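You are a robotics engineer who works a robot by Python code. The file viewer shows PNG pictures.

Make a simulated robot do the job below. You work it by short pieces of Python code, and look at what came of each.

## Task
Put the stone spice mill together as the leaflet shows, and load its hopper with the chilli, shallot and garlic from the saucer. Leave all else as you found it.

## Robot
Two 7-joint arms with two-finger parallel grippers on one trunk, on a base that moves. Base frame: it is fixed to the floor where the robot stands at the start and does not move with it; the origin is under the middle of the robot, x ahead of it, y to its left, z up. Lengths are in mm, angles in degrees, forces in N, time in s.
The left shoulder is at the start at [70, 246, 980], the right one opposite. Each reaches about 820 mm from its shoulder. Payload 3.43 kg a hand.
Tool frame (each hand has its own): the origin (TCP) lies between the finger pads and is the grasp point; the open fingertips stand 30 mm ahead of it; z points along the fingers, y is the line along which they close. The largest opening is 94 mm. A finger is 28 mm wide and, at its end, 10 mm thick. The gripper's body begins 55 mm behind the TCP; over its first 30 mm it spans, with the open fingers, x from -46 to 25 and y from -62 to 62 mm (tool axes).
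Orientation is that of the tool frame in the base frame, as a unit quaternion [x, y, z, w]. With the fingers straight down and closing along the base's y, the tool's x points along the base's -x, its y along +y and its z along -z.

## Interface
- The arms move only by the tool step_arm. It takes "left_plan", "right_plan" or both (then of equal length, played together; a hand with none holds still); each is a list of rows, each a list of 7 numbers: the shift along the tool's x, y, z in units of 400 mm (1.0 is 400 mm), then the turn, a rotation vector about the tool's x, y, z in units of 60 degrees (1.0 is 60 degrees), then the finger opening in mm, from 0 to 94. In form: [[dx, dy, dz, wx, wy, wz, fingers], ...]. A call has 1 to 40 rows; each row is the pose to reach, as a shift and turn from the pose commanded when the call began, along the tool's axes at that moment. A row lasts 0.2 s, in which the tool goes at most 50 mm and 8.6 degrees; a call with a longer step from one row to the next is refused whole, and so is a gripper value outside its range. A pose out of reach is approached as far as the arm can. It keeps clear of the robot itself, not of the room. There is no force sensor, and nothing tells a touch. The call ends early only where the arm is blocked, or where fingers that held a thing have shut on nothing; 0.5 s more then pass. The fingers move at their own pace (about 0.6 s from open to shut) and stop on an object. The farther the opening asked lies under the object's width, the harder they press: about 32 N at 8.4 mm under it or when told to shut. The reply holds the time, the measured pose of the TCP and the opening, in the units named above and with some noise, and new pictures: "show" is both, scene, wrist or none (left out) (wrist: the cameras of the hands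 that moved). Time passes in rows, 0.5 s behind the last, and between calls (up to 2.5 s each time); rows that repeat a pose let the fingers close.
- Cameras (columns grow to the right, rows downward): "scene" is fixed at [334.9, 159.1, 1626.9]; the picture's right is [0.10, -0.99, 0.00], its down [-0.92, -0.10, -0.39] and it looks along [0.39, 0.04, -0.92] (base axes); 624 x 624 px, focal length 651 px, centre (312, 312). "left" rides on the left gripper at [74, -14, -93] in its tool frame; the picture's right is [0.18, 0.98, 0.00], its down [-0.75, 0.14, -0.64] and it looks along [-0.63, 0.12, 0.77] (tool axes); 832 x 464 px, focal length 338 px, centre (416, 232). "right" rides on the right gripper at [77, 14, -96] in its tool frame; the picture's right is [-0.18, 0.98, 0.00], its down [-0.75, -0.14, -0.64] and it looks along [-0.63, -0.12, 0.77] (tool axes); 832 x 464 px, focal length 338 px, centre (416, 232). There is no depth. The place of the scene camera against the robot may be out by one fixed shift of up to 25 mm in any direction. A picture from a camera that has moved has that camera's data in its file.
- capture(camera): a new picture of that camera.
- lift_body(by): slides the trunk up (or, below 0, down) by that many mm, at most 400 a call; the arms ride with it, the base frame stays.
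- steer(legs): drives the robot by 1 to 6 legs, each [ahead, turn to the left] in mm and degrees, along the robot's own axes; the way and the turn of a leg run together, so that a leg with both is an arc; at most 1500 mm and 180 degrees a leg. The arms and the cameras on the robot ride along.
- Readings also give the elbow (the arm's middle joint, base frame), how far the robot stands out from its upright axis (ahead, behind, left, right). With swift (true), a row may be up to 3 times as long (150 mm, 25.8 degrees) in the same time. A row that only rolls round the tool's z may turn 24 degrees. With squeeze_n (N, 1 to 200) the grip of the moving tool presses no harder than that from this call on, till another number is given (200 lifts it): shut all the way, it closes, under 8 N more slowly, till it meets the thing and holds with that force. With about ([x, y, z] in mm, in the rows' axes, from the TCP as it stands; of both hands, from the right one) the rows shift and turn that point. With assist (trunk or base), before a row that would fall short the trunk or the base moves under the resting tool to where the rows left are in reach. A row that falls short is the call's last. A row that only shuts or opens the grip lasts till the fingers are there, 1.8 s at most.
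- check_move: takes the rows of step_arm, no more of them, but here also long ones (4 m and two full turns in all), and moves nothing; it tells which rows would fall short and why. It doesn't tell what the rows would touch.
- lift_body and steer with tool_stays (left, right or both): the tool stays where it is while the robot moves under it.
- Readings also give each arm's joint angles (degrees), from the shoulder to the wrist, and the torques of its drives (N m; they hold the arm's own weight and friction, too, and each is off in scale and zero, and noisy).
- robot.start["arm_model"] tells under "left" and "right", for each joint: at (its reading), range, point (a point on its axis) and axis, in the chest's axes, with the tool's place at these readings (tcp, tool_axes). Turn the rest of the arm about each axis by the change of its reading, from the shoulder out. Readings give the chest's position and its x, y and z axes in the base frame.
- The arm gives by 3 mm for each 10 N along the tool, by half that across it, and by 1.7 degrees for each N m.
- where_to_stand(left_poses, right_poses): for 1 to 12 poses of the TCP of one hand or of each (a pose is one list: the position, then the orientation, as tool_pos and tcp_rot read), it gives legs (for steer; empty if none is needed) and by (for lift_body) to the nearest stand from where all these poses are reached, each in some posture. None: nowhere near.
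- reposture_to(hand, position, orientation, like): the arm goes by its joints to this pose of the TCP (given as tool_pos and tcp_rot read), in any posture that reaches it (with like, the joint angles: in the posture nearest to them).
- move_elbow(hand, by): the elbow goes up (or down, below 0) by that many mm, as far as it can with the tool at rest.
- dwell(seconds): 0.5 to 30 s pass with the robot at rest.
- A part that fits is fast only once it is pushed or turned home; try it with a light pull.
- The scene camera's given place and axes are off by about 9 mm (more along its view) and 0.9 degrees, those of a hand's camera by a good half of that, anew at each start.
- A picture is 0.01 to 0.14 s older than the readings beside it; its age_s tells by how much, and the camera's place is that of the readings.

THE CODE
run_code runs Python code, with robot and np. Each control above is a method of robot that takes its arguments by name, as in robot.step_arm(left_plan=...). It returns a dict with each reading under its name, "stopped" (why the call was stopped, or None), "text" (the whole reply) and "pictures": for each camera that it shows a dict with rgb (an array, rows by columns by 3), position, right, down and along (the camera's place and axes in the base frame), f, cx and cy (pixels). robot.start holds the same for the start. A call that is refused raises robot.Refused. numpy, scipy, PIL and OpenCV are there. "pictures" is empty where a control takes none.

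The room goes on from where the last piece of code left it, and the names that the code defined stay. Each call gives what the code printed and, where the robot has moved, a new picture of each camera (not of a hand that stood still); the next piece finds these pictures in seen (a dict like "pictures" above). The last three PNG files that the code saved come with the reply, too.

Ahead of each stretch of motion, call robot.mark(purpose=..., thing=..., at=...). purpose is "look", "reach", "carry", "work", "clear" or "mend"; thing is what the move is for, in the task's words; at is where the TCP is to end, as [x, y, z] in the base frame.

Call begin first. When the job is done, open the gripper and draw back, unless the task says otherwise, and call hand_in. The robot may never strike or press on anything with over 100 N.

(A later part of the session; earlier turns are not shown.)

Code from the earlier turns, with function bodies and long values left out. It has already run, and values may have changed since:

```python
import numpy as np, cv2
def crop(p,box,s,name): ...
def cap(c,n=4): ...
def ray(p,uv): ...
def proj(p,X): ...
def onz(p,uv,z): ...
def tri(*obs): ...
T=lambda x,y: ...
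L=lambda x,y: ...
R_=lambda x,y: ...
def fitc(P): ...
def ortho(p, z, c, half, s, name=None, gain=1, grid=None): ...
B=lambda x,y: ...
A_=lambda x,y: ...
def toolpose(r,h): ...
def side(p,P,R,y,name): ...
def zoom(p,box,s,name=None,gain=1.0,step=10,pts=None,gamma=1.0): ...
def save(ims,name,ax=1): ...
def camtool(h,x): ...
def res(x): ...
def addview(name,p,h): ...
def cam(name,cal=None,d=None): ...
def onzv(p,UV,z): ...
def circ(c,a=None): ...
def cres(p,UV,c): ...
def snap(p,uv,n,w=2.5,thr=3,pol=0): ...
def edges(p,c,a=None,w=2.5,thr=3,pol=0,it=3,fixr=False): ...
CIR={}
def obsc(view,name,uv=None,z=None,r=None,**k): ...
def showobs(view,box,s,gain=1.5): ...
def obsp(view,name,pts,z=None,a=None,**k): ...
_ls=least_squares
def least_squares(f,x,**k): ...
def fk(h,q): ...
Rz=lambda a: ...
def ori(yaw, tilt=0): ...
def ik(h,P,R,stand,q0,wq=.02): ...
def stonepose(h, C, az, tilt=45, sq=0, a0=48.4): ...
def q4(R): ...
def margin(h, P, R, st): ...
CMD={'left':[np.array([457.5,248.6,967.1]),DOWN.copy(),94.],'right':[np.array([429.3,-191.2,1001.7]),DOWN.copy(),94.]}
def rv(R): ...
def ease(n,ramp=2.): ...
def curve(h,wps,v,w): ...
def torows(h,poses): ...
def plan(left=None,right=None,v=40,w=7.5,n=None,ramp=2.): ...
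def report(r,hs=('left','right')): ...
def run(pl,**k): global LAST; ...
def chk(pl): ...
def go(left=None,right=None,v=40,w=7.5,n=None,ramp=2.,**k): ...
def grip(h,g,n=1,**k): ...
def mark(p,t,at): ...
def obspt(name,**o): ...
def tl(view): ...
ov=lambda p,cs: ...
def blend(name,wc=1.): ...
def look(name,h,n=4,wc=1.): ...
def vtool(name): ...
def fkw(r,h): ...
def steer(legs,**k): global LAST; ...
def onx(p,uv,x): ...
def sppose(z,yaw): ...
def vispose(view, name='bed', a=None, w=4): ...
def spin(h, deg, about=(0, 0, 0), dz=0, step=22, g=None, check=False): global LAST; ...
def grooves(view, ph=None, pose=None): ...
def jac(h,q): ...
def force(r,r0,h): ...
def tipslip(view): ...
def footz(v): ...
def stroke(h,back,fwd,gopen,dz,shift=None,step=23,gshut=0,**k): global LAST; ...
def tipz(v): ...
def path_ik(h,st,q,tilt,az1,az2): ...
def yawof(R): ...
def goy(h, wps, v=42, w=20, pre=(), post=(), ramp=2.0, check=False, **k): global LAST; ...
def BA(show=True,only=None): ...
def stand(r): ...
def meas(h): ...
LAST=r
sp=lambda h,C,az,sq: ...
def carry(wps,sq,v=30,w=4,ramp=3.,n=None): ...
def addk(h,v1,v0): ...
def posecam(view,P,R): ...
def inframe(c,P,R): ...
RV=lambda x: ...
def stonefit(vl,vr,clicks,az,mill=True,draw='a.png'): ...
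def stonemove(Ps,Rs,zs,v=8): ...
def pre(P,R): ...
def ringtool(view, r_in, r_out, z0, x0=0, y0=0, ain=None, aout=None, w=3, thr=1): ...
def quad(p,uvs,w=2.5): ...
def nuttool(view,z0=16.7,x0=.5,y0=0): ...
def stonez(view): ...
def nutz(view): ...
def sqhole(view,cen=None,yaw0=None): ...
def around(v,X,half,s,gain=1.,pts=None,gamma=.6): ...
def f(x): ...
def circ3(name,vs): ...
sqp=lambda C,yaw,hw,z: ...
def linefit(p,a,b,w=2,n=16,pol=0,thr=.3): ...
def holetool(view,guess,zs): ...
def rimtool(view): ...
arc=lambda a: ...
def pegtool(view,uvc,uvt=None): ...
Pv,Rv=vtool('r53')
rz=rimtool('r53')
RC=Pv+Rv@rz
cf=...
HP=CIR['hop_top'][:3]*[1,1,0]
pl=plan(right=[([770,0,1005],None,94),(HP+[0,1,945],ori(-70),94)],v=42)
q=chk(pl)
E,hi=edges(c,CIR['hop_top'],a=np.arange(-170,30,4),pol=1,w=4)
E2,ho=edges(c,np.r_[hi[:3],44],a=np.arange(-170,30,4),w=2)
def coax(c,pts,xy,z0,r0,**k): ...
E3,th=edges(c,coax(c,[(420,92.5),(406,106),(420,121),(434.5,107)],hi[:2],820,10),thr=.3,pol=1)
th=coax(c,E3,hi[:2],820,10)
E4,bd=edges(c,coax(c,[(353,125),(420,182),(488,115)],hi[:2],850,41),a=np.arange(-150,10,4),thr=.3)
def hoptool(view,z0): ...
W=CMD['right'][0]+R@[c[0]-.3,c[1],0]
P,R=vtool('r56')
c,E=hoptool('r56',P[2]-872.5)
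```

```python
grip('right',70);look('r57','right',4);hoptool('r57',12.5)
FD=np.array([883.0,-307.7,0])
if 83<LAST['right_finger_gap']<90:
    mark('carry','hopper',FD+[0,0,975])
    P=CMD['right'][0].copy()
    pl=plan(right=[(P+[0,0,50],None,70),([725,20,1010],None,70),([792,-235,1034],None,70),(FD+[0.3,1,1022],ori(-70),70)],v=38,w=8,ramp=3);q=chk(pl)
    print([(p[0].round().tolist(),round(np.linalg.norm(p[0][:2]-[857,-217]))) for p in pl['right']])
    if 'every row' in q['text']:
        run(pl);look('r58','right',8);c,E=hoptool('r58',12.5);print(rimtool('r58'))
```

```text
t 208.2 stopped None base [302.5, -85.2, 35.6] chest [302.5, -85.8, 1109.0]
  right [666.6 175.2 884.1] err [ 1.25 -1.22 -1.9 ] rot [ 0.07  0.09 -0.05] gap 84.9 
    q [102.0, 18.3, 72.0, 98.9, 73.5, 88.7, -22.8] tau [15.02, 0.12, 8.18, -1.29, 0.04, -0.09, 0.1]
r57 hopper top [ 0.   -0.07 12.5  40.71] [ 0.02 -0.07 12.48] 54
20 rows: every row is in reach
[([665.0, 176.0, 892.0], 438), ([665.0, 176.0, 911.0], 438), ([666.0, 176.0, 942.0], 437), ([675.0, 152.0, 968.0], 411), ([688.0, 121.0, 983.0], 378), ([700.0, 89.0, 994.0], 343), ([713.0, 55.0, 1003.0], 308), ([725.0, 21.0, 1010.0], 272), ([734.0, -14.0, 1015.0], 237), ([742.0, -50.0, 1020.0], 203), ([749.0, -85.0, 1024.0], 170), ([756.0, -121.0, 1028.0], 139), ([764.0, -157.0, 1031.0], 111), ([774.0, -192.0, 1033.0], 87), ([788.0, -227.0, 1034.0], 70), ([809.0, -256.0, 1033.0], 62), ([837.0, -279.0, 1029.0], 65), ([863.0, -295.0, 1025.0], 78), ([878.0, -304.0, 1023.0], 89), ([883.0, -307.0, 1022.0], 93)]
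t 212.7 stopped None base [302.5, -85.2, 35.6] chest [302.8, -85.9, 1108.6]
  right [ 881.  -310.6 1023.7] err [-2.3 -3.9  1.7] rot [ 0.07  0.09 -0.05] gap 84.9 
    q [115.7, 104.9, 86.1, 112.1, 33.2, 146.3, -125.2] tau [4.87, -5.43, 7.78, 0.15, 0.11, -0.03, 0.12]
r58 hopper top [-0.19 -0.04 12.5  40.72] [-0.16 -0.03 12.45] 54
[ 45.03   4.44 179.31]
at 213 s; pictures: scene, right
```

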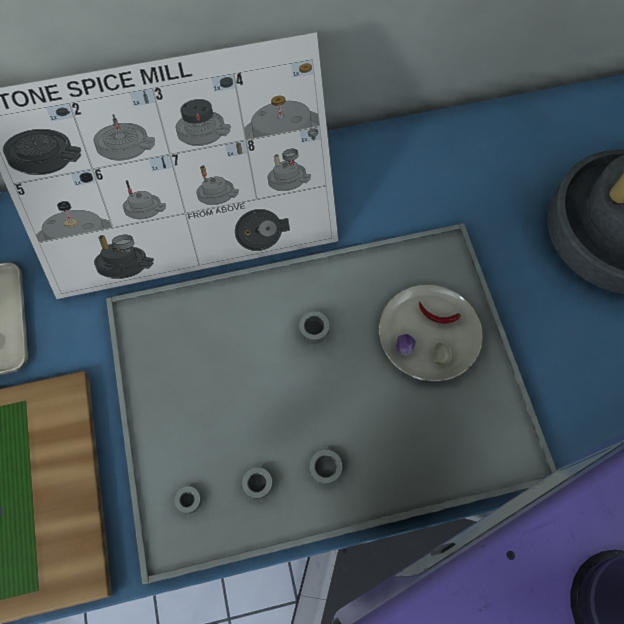

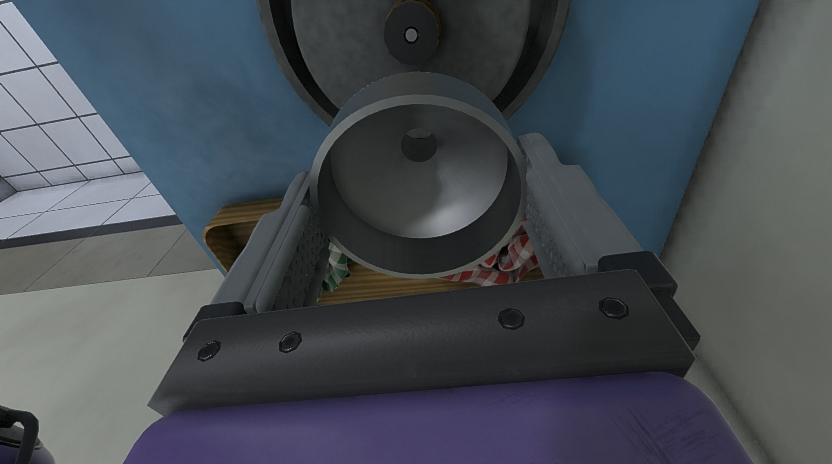

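```python
c=cam('r53');E,tp=edges(c,np.r_[onz(c,(427.7,187),915.7),3.],pol=-1,w=2);FO=cf[:3]-tp[:3];print('feed-tip',FO)
def throat(view):
    T_=tl(view);E,c=edges(T_,[0,0,66.9,9.6],w=3,thr=.3,pol=1,a=np.arange(60,301,8),fixr=True);return c
print([throat(v) for v in('r56','r57','r58')])
def feederr(view):
    T_=tl(view);P,R=vtool(view);rz=rimtool(view);zt=rz[2]-50.3-21.5
    E,t=edges(T_,np.r_[rz[:2],zt,3.],pol=-1,w=3);F=t[:3]+R.T@FO
    top=hoptool(view,12.5)[0][:3];thr_=throat(view)[:3]-(throat('r56')[:3]-hoptool('r56',12.5)[0][:3])*[1,1,0];foot=top+(thr_-top)*(85.8/54.4)
    print('rim',rz,'tip',t,'feed',F,'foot',foot);return R@(F-foot)
d=feederr('r58');print(d);assert np.linalg.norm(d[:2])<6
go(right=[(CMD['right'][0]+d+[0,0,6],None,70)],v=12)
look('r59','right',6);RP0=LAST;d=feederr('r59');print(d)
```

```text
feed-tip [ 11.55 -42.17 -21.47]
[array([ 0.34, -0.22, 66.9 ,  9.6 ]), array([ 0.19,  0.06, 66.9 ,  9.6 ]), array([ 0.  ,  0.08, 66.9 ,  9.6 ])]
r58 hopper top [-0.19 -0.04 12.5  40.72] [-0.16 -0.03 12.45] 54
r56 hopper top [ 0.2  -0.29 12.5  40.65] [ 0.1  -0.31 12.64] 54
rim [ 45.03   4.44 179.31] tip [ 44.83   4.   107.51   3.09] feed [  1.24   0.51 128.96] foot [-0.11  0.03 98.3 ]
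[ -0.04   1.43 -30.66]
t 214.2 stopped None base [302.5, -85.2, 35.6] chest [302.6, -86.0, 1108.6]
  right [ 881.5 -306.2  997.5] err [-1.76 -0.93  0.16] rot [ 0.07  0.09 -0.05] gap 84.9 
    q [117.8, 106.5, 80.4, 113.8, 36.1, 139.8, -120.1] tau [4.46, -5.71, 8.29, 0.55, 0.09, 0.05, 0.05]
r59 hopper top [-0.19 -0.04 12.5  40.72] [-0.15 -0.03 12.44] 54
r56 hopper top [ 0.2  -0.29 12.5  40.65] [ 0.1  -0.31 12.64] 54
rim [ 41.89   3.79 153.3 ] tip [41.67  3.47 81.5   3.09] feed [ -1.92  -0.01 102.97] foot [-0.09  0.05 98.3 ]
[ 0.56 -1.75 -4.67]
at 214 s; pictures: scene, right
```

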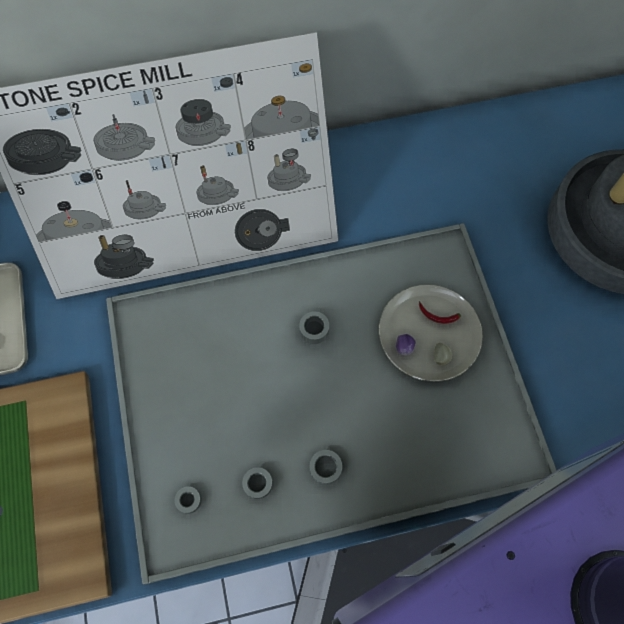

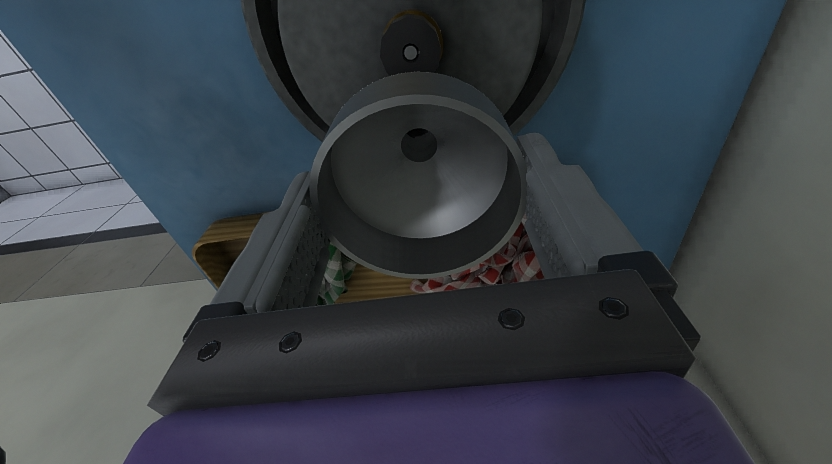

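```python
W=CMD['right'][0]+[.5,-1.6,0]
go(right=[(W+[0,0,-2.5],None,70),(W+[0,0,-10],None,70)],v=4)
print(force(LAST,RP0,'right'));look('r60','right',6,wc=0);d=feederr('r60');print(d)
if d[2]>3.5 and force(LAST,RP0,'right')[2]>-5:
    mark('work','hopper',W+[0,0,-21])
    go(right=[(W+[0,0,-27],None,70)],v=6)
    print(force(LAST,RP0,'right'));look('r61','right',6,wc=0);print(rimtool('r61'));hoptool('r61',12.5);print(throat('r61'))
```

```text
t 215.7 stopped None base [302.5, -85.2, 35.6] chest [302.7, -85.9, 1108.6]
  right [ 883.9 -308.8  987.2] err [ 0.14 -1.93 -0.14] rot [ 0.23  0.12 -0.05] gap 84.9 
    q [118.1, 107.4, 78.7, 113.9, 36.8, 137.6, -119.3] tau [4.73, -5.96, 8.03, 0.02, 0.01, -0.15, 0.09]
[ 2.3   0.44 -0.88]
r60 hopper top [-0.19 -0.04 12.5  40.72] [-0.16 -0.03 12.46] 54
r56 hopper top [ 0.2  -0.29 12.5  40.65] [ 0.1  -0.31 12.64] 54
rim [ 44.39   3.94 143.46] tip [44.39  3.58 71.66  3.07] feed [ 0.76  0.1  93.03] foot [-0.08  0.04 98.3 ]
[-0.22  0.79  5.28]
t 216.9 stopped None base [302.5, -85.2, 35.6] chest [301.8, -84.6, 1109.1]
  right [ 882.7 -308.2  973.6] err [-1.06 -1.33  3.26] rot [-0.04 -0.25 -0.05] gap 84.9 
    q [118.9, 108.2, 75.9, 114.6, 37.6, 134.1, -116.9] tau [2.39, -4.99, 5.6, 1.38, 0.58, 0.41, 0.12]
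[-2.52  1.88 -7.15]
[ 44.22   2.86 129.47]
r61 hopper top [-0.21 -0.04 12.5  40.72] [-0.16 -0.03 12.44] 54
[ 0.01  0.08 66.9   9.6 ]
at 217 s; pictures: scene, right
```

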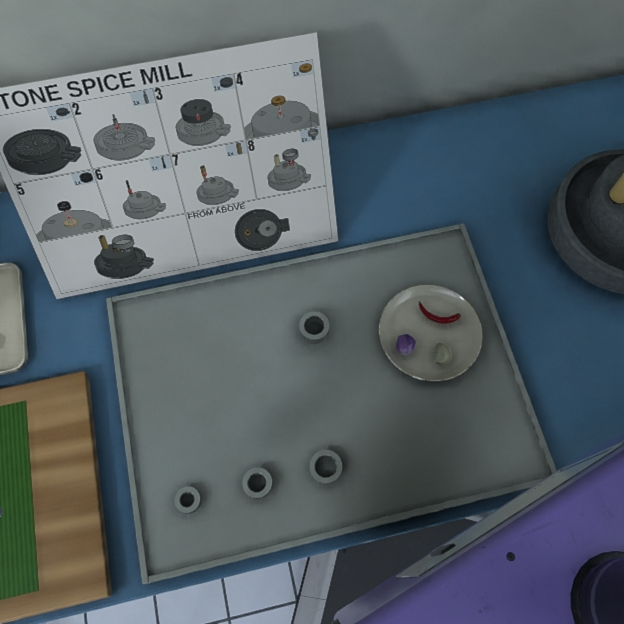

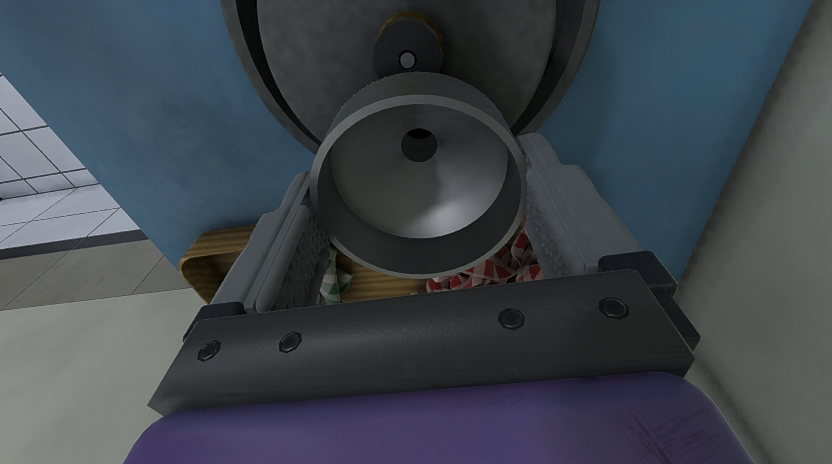

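```python
go(right=[(W+[0,0,-32],None,70)],n=2)
print(force(LAST,RP0,'right'));look('r62','right',6,wc=0);print(rimtool('r62'));hoptool('r62',12.5)
ims=[]
for v in('l1','r17','r48'):
    c=cam(v);ims.append(around(v,HP+[0,0,800],55,5,1.4,pts=[proj(c,circ([665.3,175.7,z,20],np.arange(0,360,10))) for z in(805.8,808.8)]))
save(ims,'a.png')
```

```text
t 217.5 stopped None base [302.5, -85.1, 35.6] chest [299.2, -85.7, 1108.8]
  right [ 882.5 -308.   973.6] err [-1.26 -1.13  8.26] rot [-0.2  -0.28 -0.05] gap 84.9 
    q [118.9, 108.1, 75.7, 114.5, 37.6, 133.9, -116.7] tau [-1.11, -4.78, 1.38, 0.94, 1.03, 0.49, 0.1]
[  0.16   5.51 -21.02]
[ 44.65   2.67 129.25]
r62 hopper top [-0.2  -0.04 12.5  40.72] [-0.16 -0.03 12.44] 54
at 218 s; pictures: scene, a.png
```

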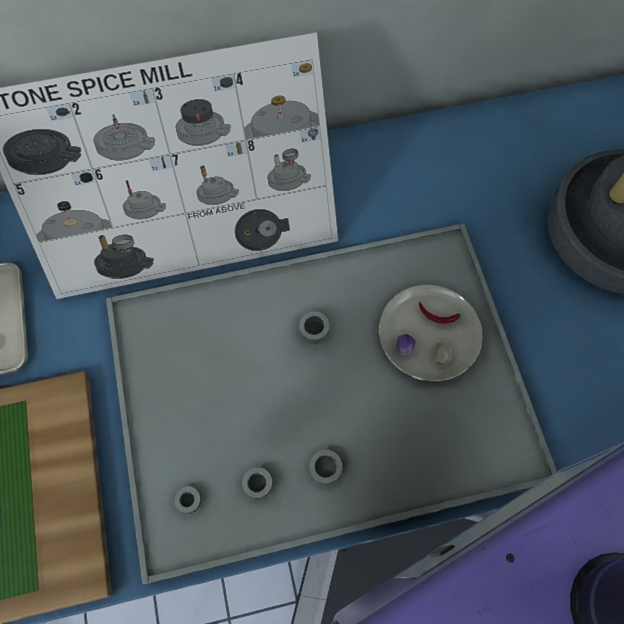

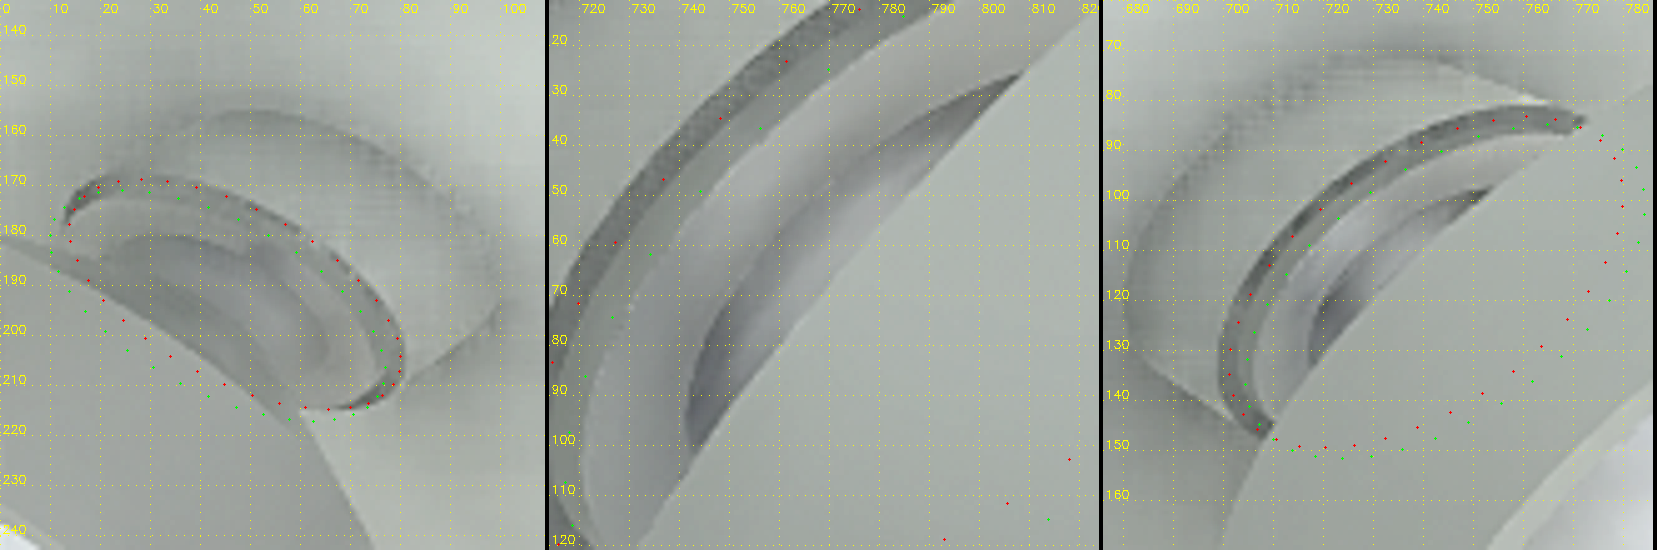

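```python
P=np.r_[CMD['right'][0][:2],973.6];R=CMD['right'][1]
mark('clear','hopper',P+[0,0,50])
run({'right':[(P,R,70.),(P,R,94.)]})
look('r63','right',4);c,E=hoptool('r63',12.5);Pv,Rv=vtool('r63');HC=Pv+Rv@c[:3];HCc=CMD['right'][0]+Rv@c[:3];print('hopper',HC,HCc)
assert abs(c[1])<2.2
CH=np.array([695.7,6.,0])
mark('reach','chilli',CH+[0,0,821])
pl=plan(right=[(P+[0,0,34],None,94),([845,-285,1028],ori(-74),80),([765,-120,975],ori(-92),45),(CH+[0,1,865],ori(-104),28)],v=38,ramp=3)
print([(p[0].round().tolist(),round(p[2])) for p in pl['right']]);q=chk(pl)
if 'every row' in q['text']:
    run(pl);look('r64','right',6)
    save([zoom(cam('r64'),(200,20,600,300),3.5,gain=1.3,step=50,pts=ov(cam('r64'),[CIR['saucer']]))],'a.png')
```

```text
t 218.5 stopped None base [302.5, -85.2, 35.6] chest [302.2, -85.4, 1109.4]
  right [ 882.6 -307.5  972.6] err [-1.16 -0.63 -1.  ] rot [ 0.09 -0.07 -0.05] gap 94.0 
    q [119.0, 108.2, 75.9, 114.8, 37.8, 134.2, -116.7] tau [3.64, -7.12, 7.92, 0.24, 0.14, 0.0, 0.09]
r63 hopper top [-1.74  0.05 12.5  40.86] [-1.42  0.1  12.05] 54
hopper [ 883.65 -308.65  960.5 ] [ 884.41 -308.48  961.1 ]
[([884.0, -307.0, 980.0], 94), ([884.0, -307.0, 998.0], 94), ([871.0, -301.0, 1020.0], 89), ([842.0, -282.0, 1028.0], 79), ([822.0, -253.0, 1024.0], 70), ([807.0, -222.0, 1015.0], 63), ([794.0, -191.0, 1005.0], 57), ([782.0, -160.0, 993.0], 51), ([770.0, -129.0, 979.0], 46), ([755.0, -101.0, 964.0], 42), ([741.0, -74.0, 946.0], 38), ([727.0, -49.0, 925.0], 34), ([714.0, -25.0, 902.0], 31), ([704.0, -7.0, 882.0], 29), ([698.0, 4.0, 869.0], 28), ([696.0, 7.0, 865.0], 28)]
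16 rows: every row is in reach
t 222.2 stopped None base [302.5, -85.2, 35.6] chest [302.0, -85.4, 1109.4]
  right [695.9   6.2 863.7] err [ 0.2 -0.8 -1.3] rot [ 0.07 -0.09 -0.13] gap 27.9 
    q [107.2, 51.6, 62.2, 129.7, 64.3, 85.9, 10.4] tau [10.53, -1.42, 7.4, -0.21, 0.15, -0.06, 0.14]
at 222 s; pictures: scene, right, a.png
```

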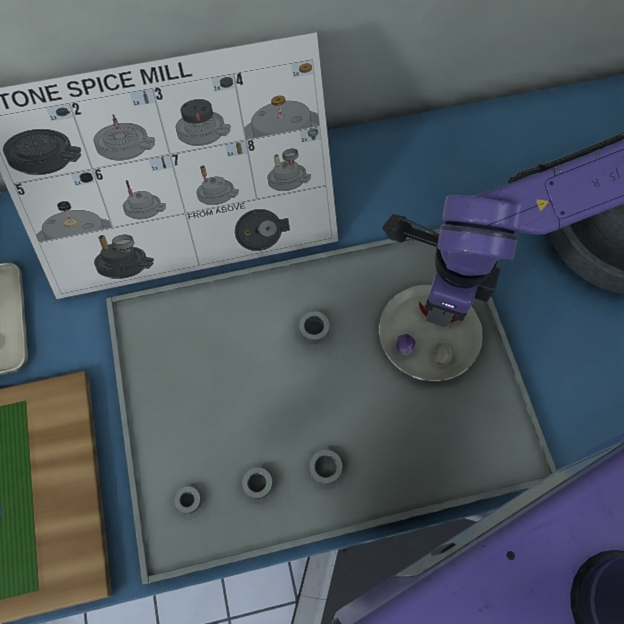

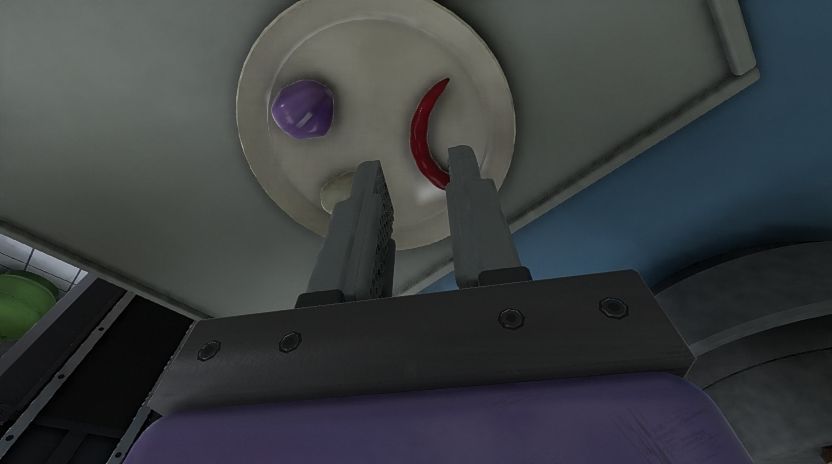

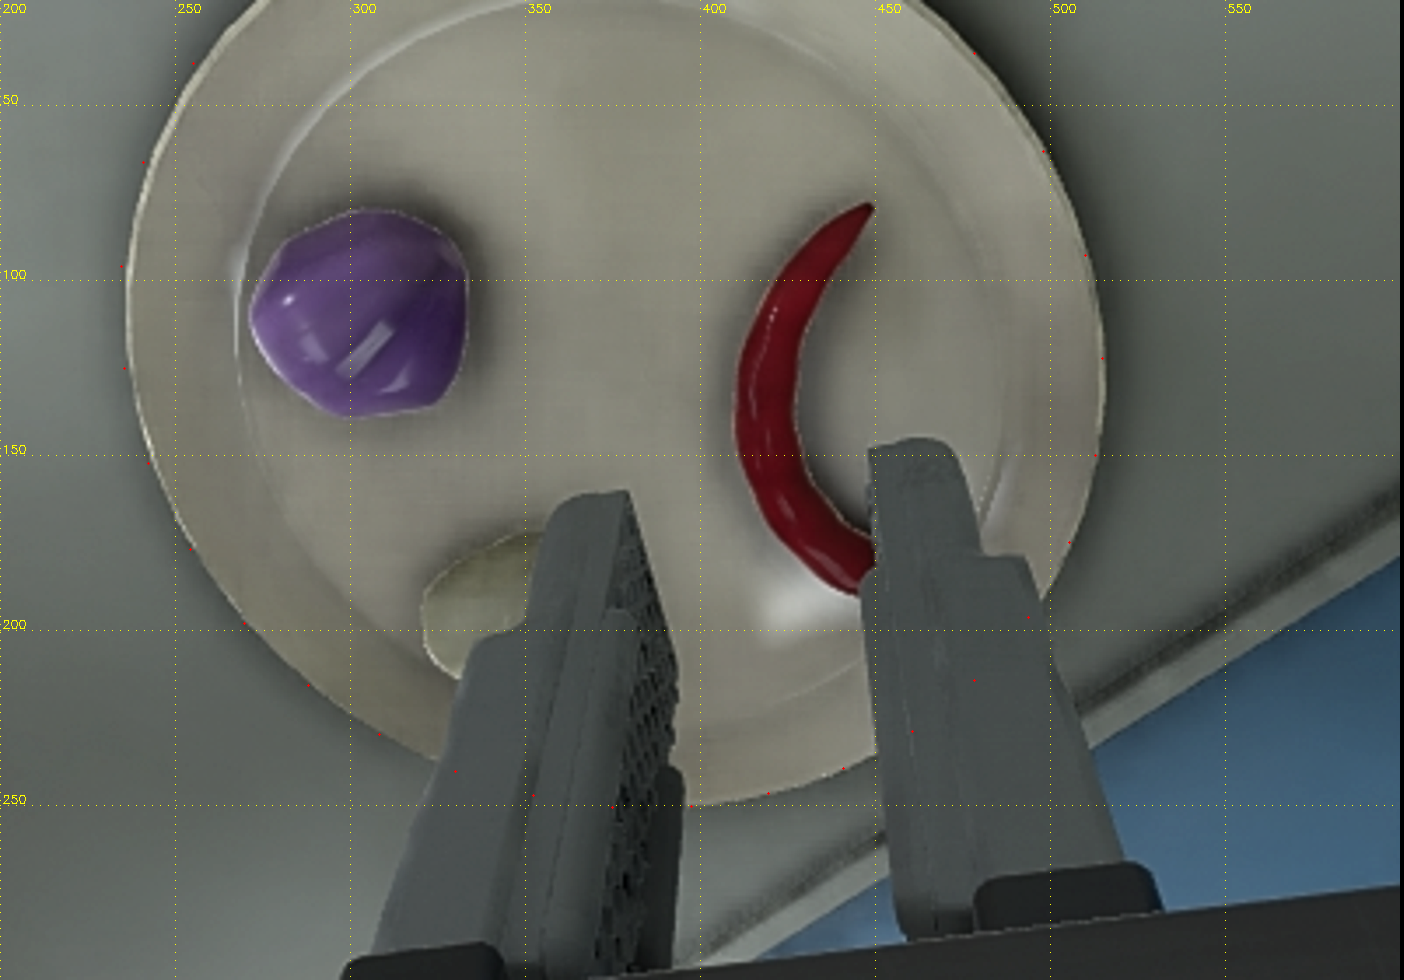

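```python
print(CMD['right'][0],CMD['right'][2])
print(LAST['text'])
look('r65','right',3); look('s65','scene',3)
from PIL import Image
Image.fromarray(np.clip(cam('r65')['rgb'],0,255).astype(np.uint8)).resize((1664,928),Image.LANCZOS).save('a.png')
Image.fromarray(np.clip(cam('s65')['rgb'],0,255).astype(np.uint8)).resize((1248,1248),Image.LANCZOS).save('b.png')
```

```text
[695.7   7.  865. ] 28.0
time: 222.2
left_tool_pos: [318.1, 456.5, 1070.0]
left_tcp_rot: [-0.606, 0.796, -0.001, 0.0]
left_finger_gap: 93.5
left_joint angles: [125.8, 99.5, 84.9, 123.0, -2.4, -164.7, 140.8]
left_joint torques: [6.48, -6.09, 6.81, -0.91, -0.02, 0.13, -0.02]
left_elbow: [34.4, 383.4, 1098.3]
right_tool_pos: [695.9, 6.2, 863.7]
right_tcp_rot: [0.789, 0.615, 0.001, 0.0]
right_finger_gap: 27.9
right_joint angles: [107.2, 51.6, 62.2, 129.7, 64.3, 85.9, 10.4]
right_joint torques: [10.53, -1.42, 7.4, -0.21, 0.15, -0.06, 0.14]
right_elbow: [782.1, -301.4, 1153.7]
right joints allow a turn about the tool's z of: [170.0, -180.0]
trunk travel left (down, up): [-690.0, 150.0]
robot x, y, heading: [302.5, -85.2, 35.6]
stands out: [468.0, 272.0, 600.0, 530.0]
chest position: [302.0, -85.4, 1109.4]
chest axes: [[0.8118, 0.5839, -0.0001], [-0.5839, 0.8118, 0.0], [0.0, 0.0, 1.0]]
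at 222 s; pictures: a.png, b.png
```

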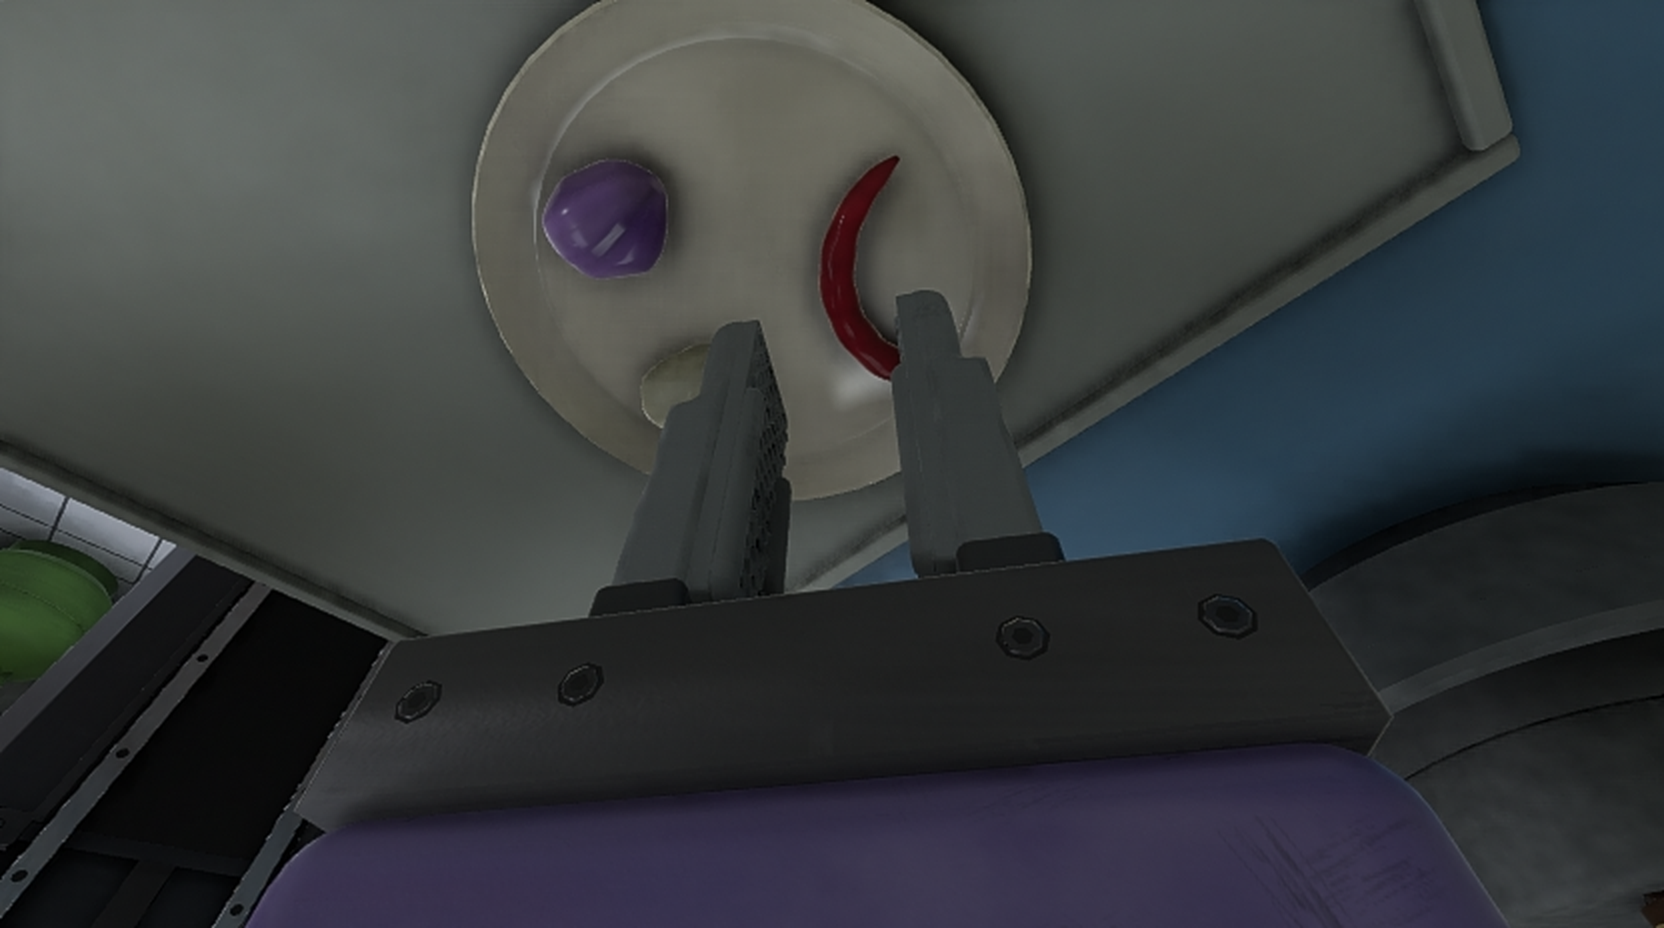

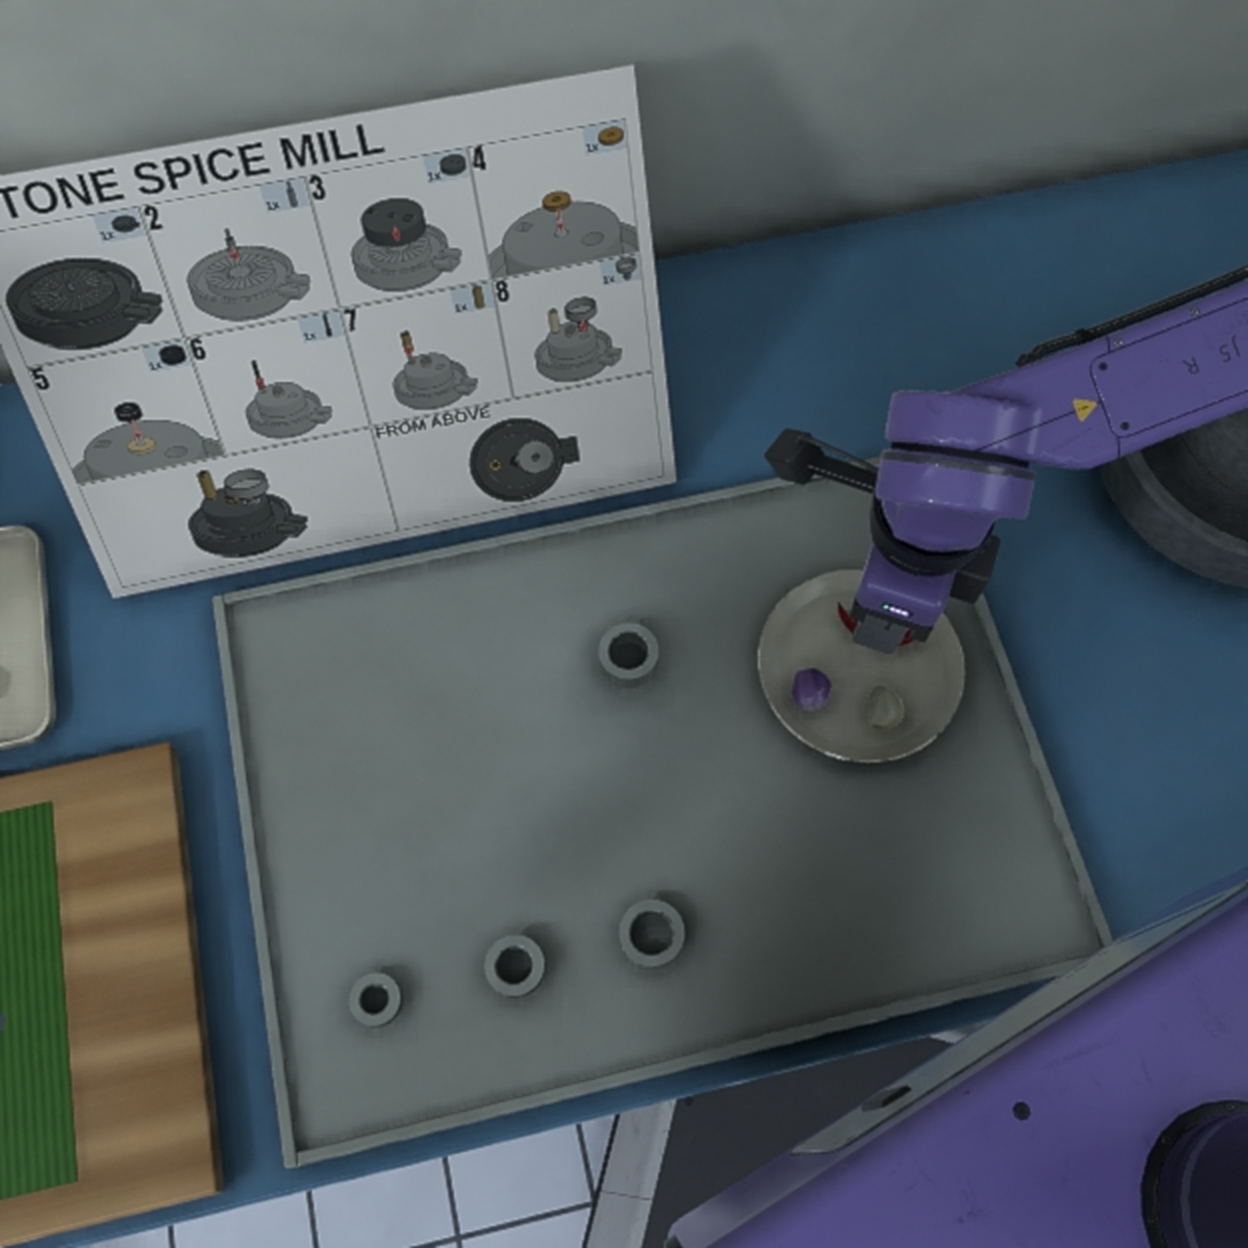

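```python
c=cam('r65');P,R=vtool('r65');print(P)
def foot(P,R,g,z):
    out=[]
    for s in(-1,1):
        for a in np.linspace(-13.5,13.5,28):
            for b in (g/2,g/2+10): out.append(P+R@np.array([a,s*b,0]))
        for b in np.linspace(g/2,g/2+10,10):
            for a in(-13.5,13.5): out.append(P+R@np.array([a,s*b,0]))
    out=np.array(out);out[:,2]=z;return out
a=zoom(c,(330,50,520,240),5,gain=1.8,step=20,pts=[proj(c,foot(P,R,28,794.5))])
ims=[a]
for v in('r54','r23','r48'):
    cc=cam(v);u=proj(cc,np.array([690,10,794.]));print(v,u,cc['position'])
save(ims,'a.png')
ims=[]
for v in('r54','r23','r48'):
    cc=cam(v);ims.append(ortho(cc,794.5,(675,13),80,3.5,gain=1.8,grid=20))
ims.append(ortho(c,794.5,(675,13),80,3.5,gain=1.8,grid=20))
Image.fromarray(np.vstack([np.hstack(ims[:2]),np.hstack(ims[2:])])).save('b.png')
```

```text
[695.97   6.22 864.04]
r54 [416.17 261.63] [ 651.52  254.45 1044.98]
r23 [599.13 286.59] [458.45  69.48 964.92]
r48 [619.04 289.55] [ 463.09  219.61 1005.52]
at 222 s; pictures: a.png, b.png
```

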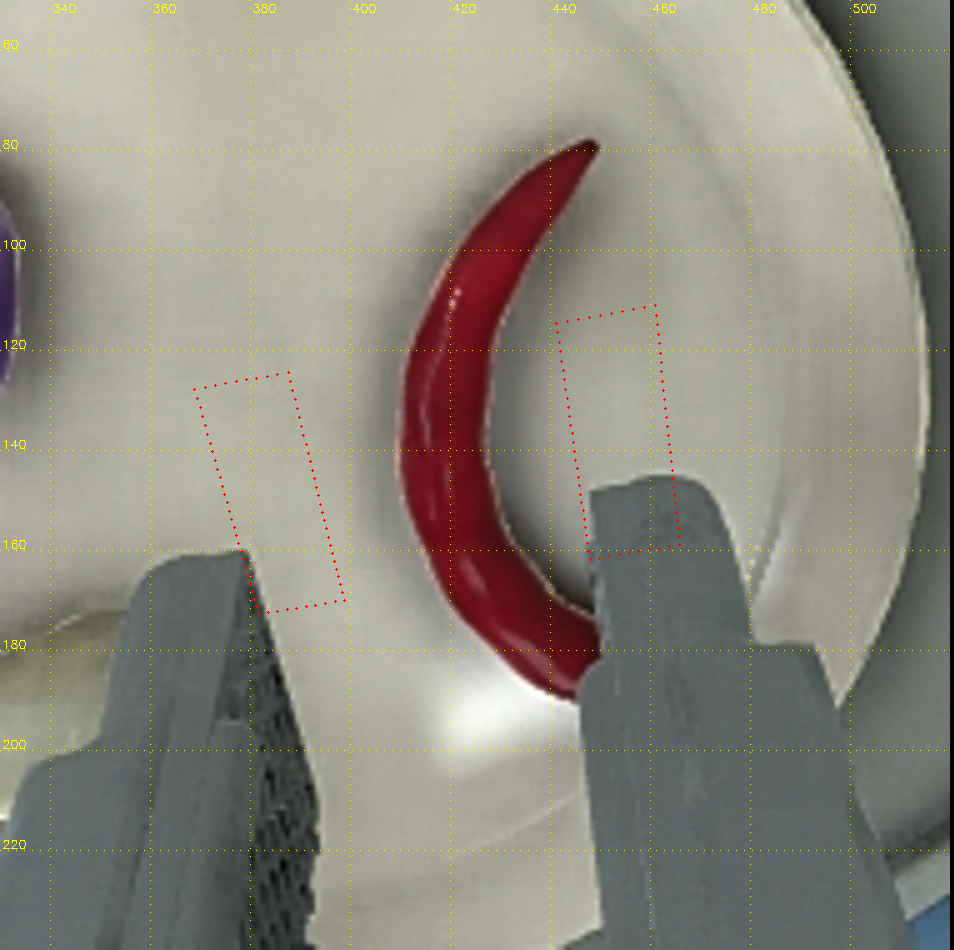

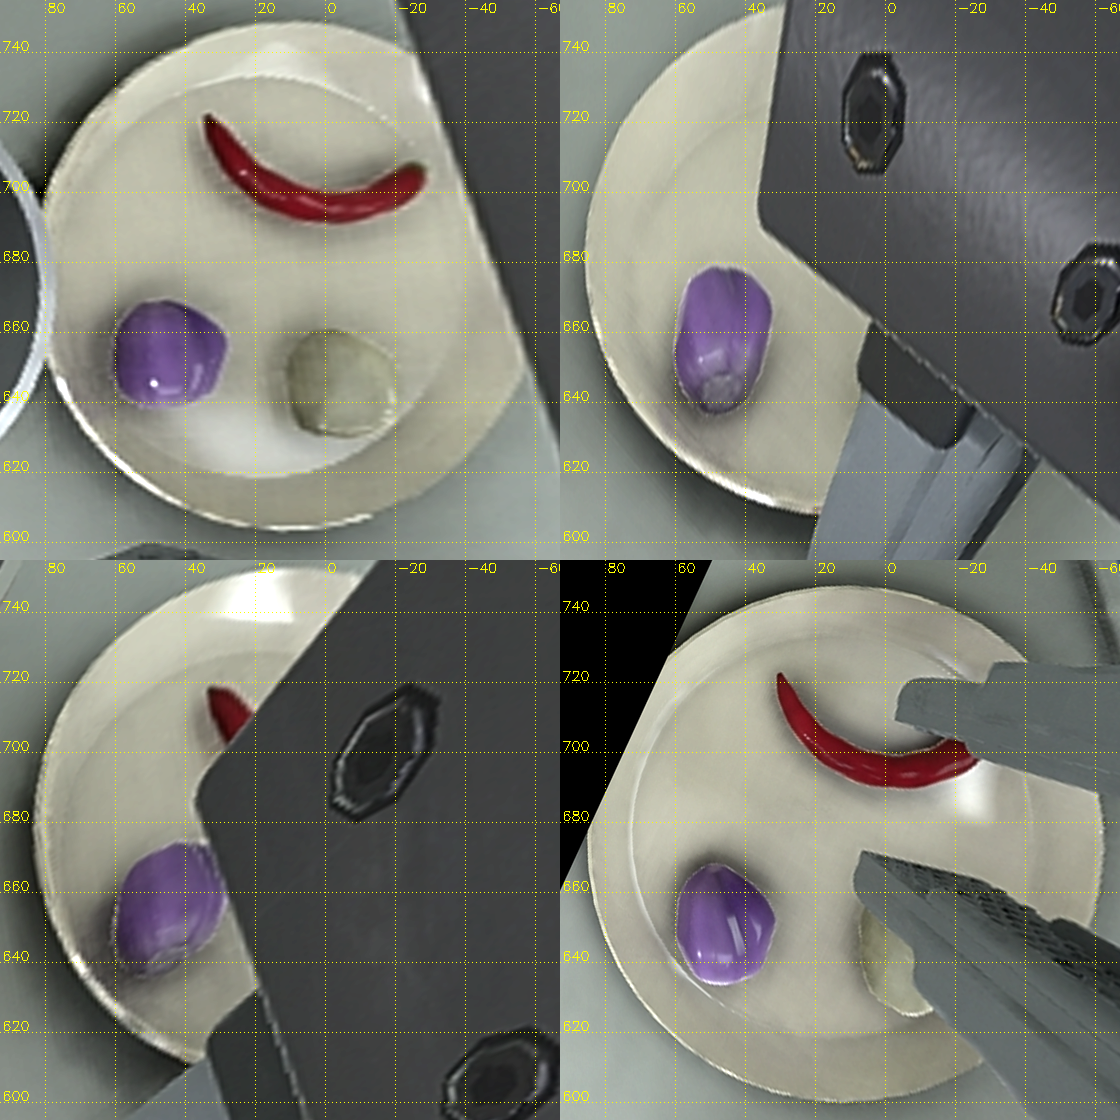

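```python
G=np.array([695.6,5.3,821.2])
mark('reach','chilli',G)
r0=LAST
go(right=[(G,ori(-102),26)],v=22)
print(force(LAST,r0,'right'))
c=look('r66','right',3)
P,R=vtool('r66');print(P)
a=zoom(c,(300,60,540,270),4.5,gain=1.8,step=20)
save([a],'a.png')
```

```text
t 223.5 stopped None base [302.5, -85.2, 35.6] chest [301.2, -85.6, 1109.1]
  right [695.2   4.8 822.6] err [-0.4 -0.5  1.4] rot [-0.09 -0.07 -0.18] gap 28.0 
    q [102.4, 49.8, 59.1, 127.8, 60.1, 80.8, 12.0] tau [9.37, -0.76, 5.31, 0.79, 0.32, -0.16, 0.03]
[-0.75 -3.87 -1.96]
[695.31   5.3  822.06]
at 223 s; pictures: scene, right, a.png
```

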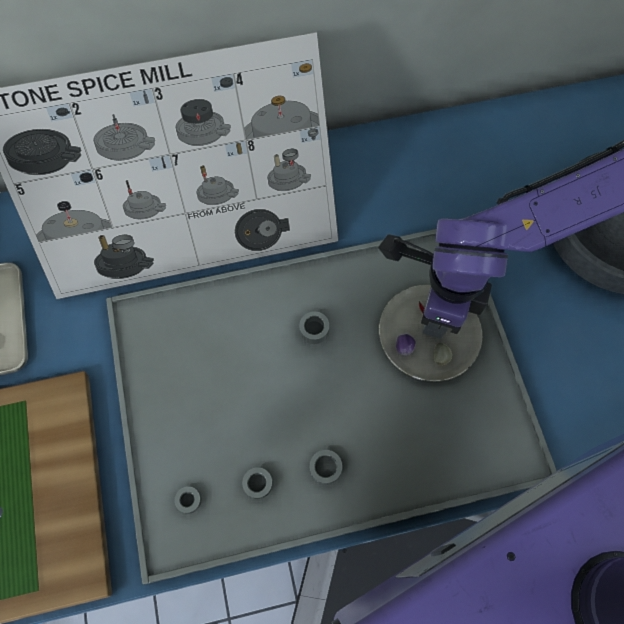

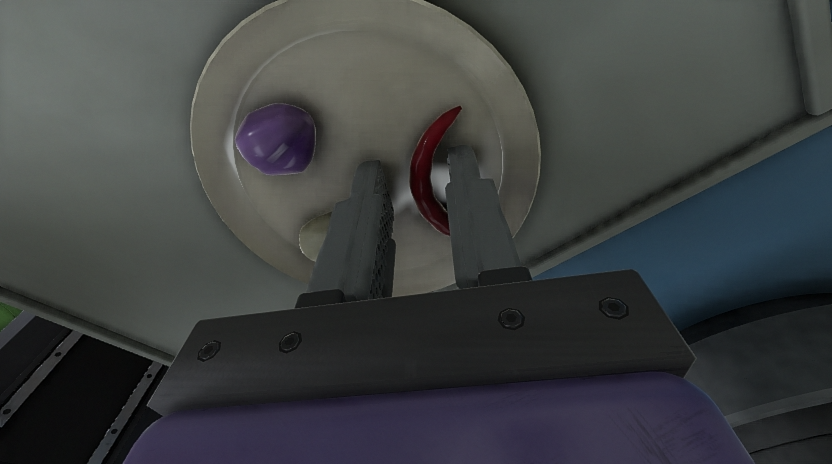

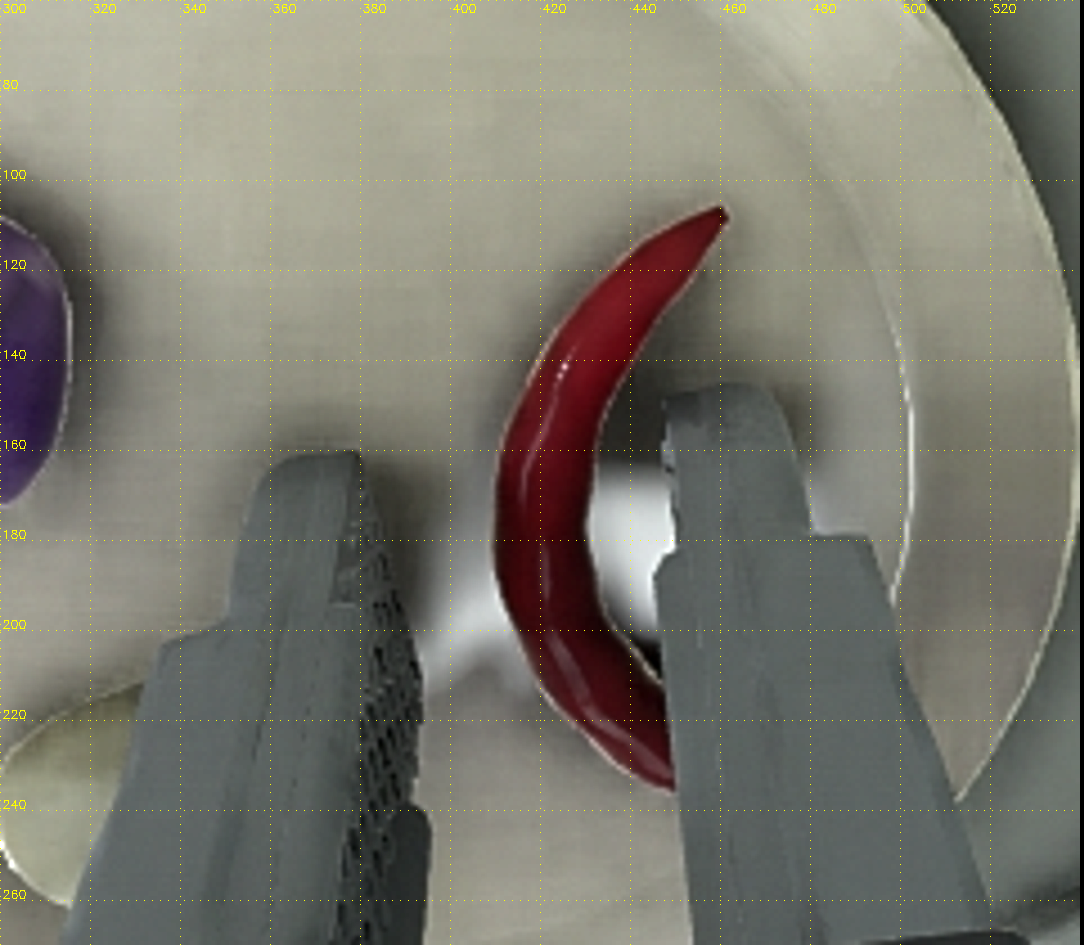

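```python
print(tri((cam('r65'),(449.2,78.8)),(cam('r66'),(461.3,106.8))))
def redmask(c):
    r=c['rgb'].astype(float);return (r[...,0]>1.6*r[...,1]+3)&(r[...,0]>1.3*r[...,2])
for z in(788,790,792,794,796,798):
    ms=[]
    for v in('r65','r66','r54'):
        cc=dict(cam(v));m=redmask(cc).astype(np.uint8)*255;cc['rgb']=np.dstack([m]*3)
        ms.append(ortho(cc,z,(705,15),25,6)[...,0]/255.)
    print(z,[round(float(np.minimum(ms[i],ms[j]).sum()/np.maximum(ms[i],ms[j]).sum()),3) for i,j in((0,1),(0,2),(1,2))])
```

```text
(array([722.74,  28.66, 788.55]), [array([ 0.46, -0.34]), array([-0.59,  0.39])])
788 [0.874, 0.409, 0.462]
790 [0.887, 0.557, 0.604]
792 [0.897, 0.685, 0.719]
794 [0.9, 0.721, 0.739]
796 [0.894, 0.665, 0.668]
798 [0.88, 0.554, 0.534]
at 223 s; pictures: none, as the robot has not moved
```

```python
G=np.array([696.2,5.0,819.4])
mark('reach','chilli',G)
r0=LAST
run({'right':[(G,ori(-102),20),(G,ori(-102),0)]},squeeze_n=10)
print(force(LAST,r0,'right'))
c=look('r67','right',3)
a=zoom(c,(300,60,540,270),4.5,gain=1.8,step=20)
save([a],'a.png')
```

```text
t 225.0 stopped None base [302.5, -85.2, 35.6] chest [300.7, -85.5, 1108.9]
  right [694.7   4.9 822.6] err [-1.5 -0.1  3.2] rot [ 0.16 -0.02 -0.18] gap 12.9 
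    q [102.4, 49.9, 59.1, 127.8, 60.1, 80.7, 11.9] tau [8.15, -0.86, 3.66, -0.44, -0.25, -0.04, 0.04]
[ 2.3   0.99 -6.73]
at 225 s; pictures: scene, right, a.png
```

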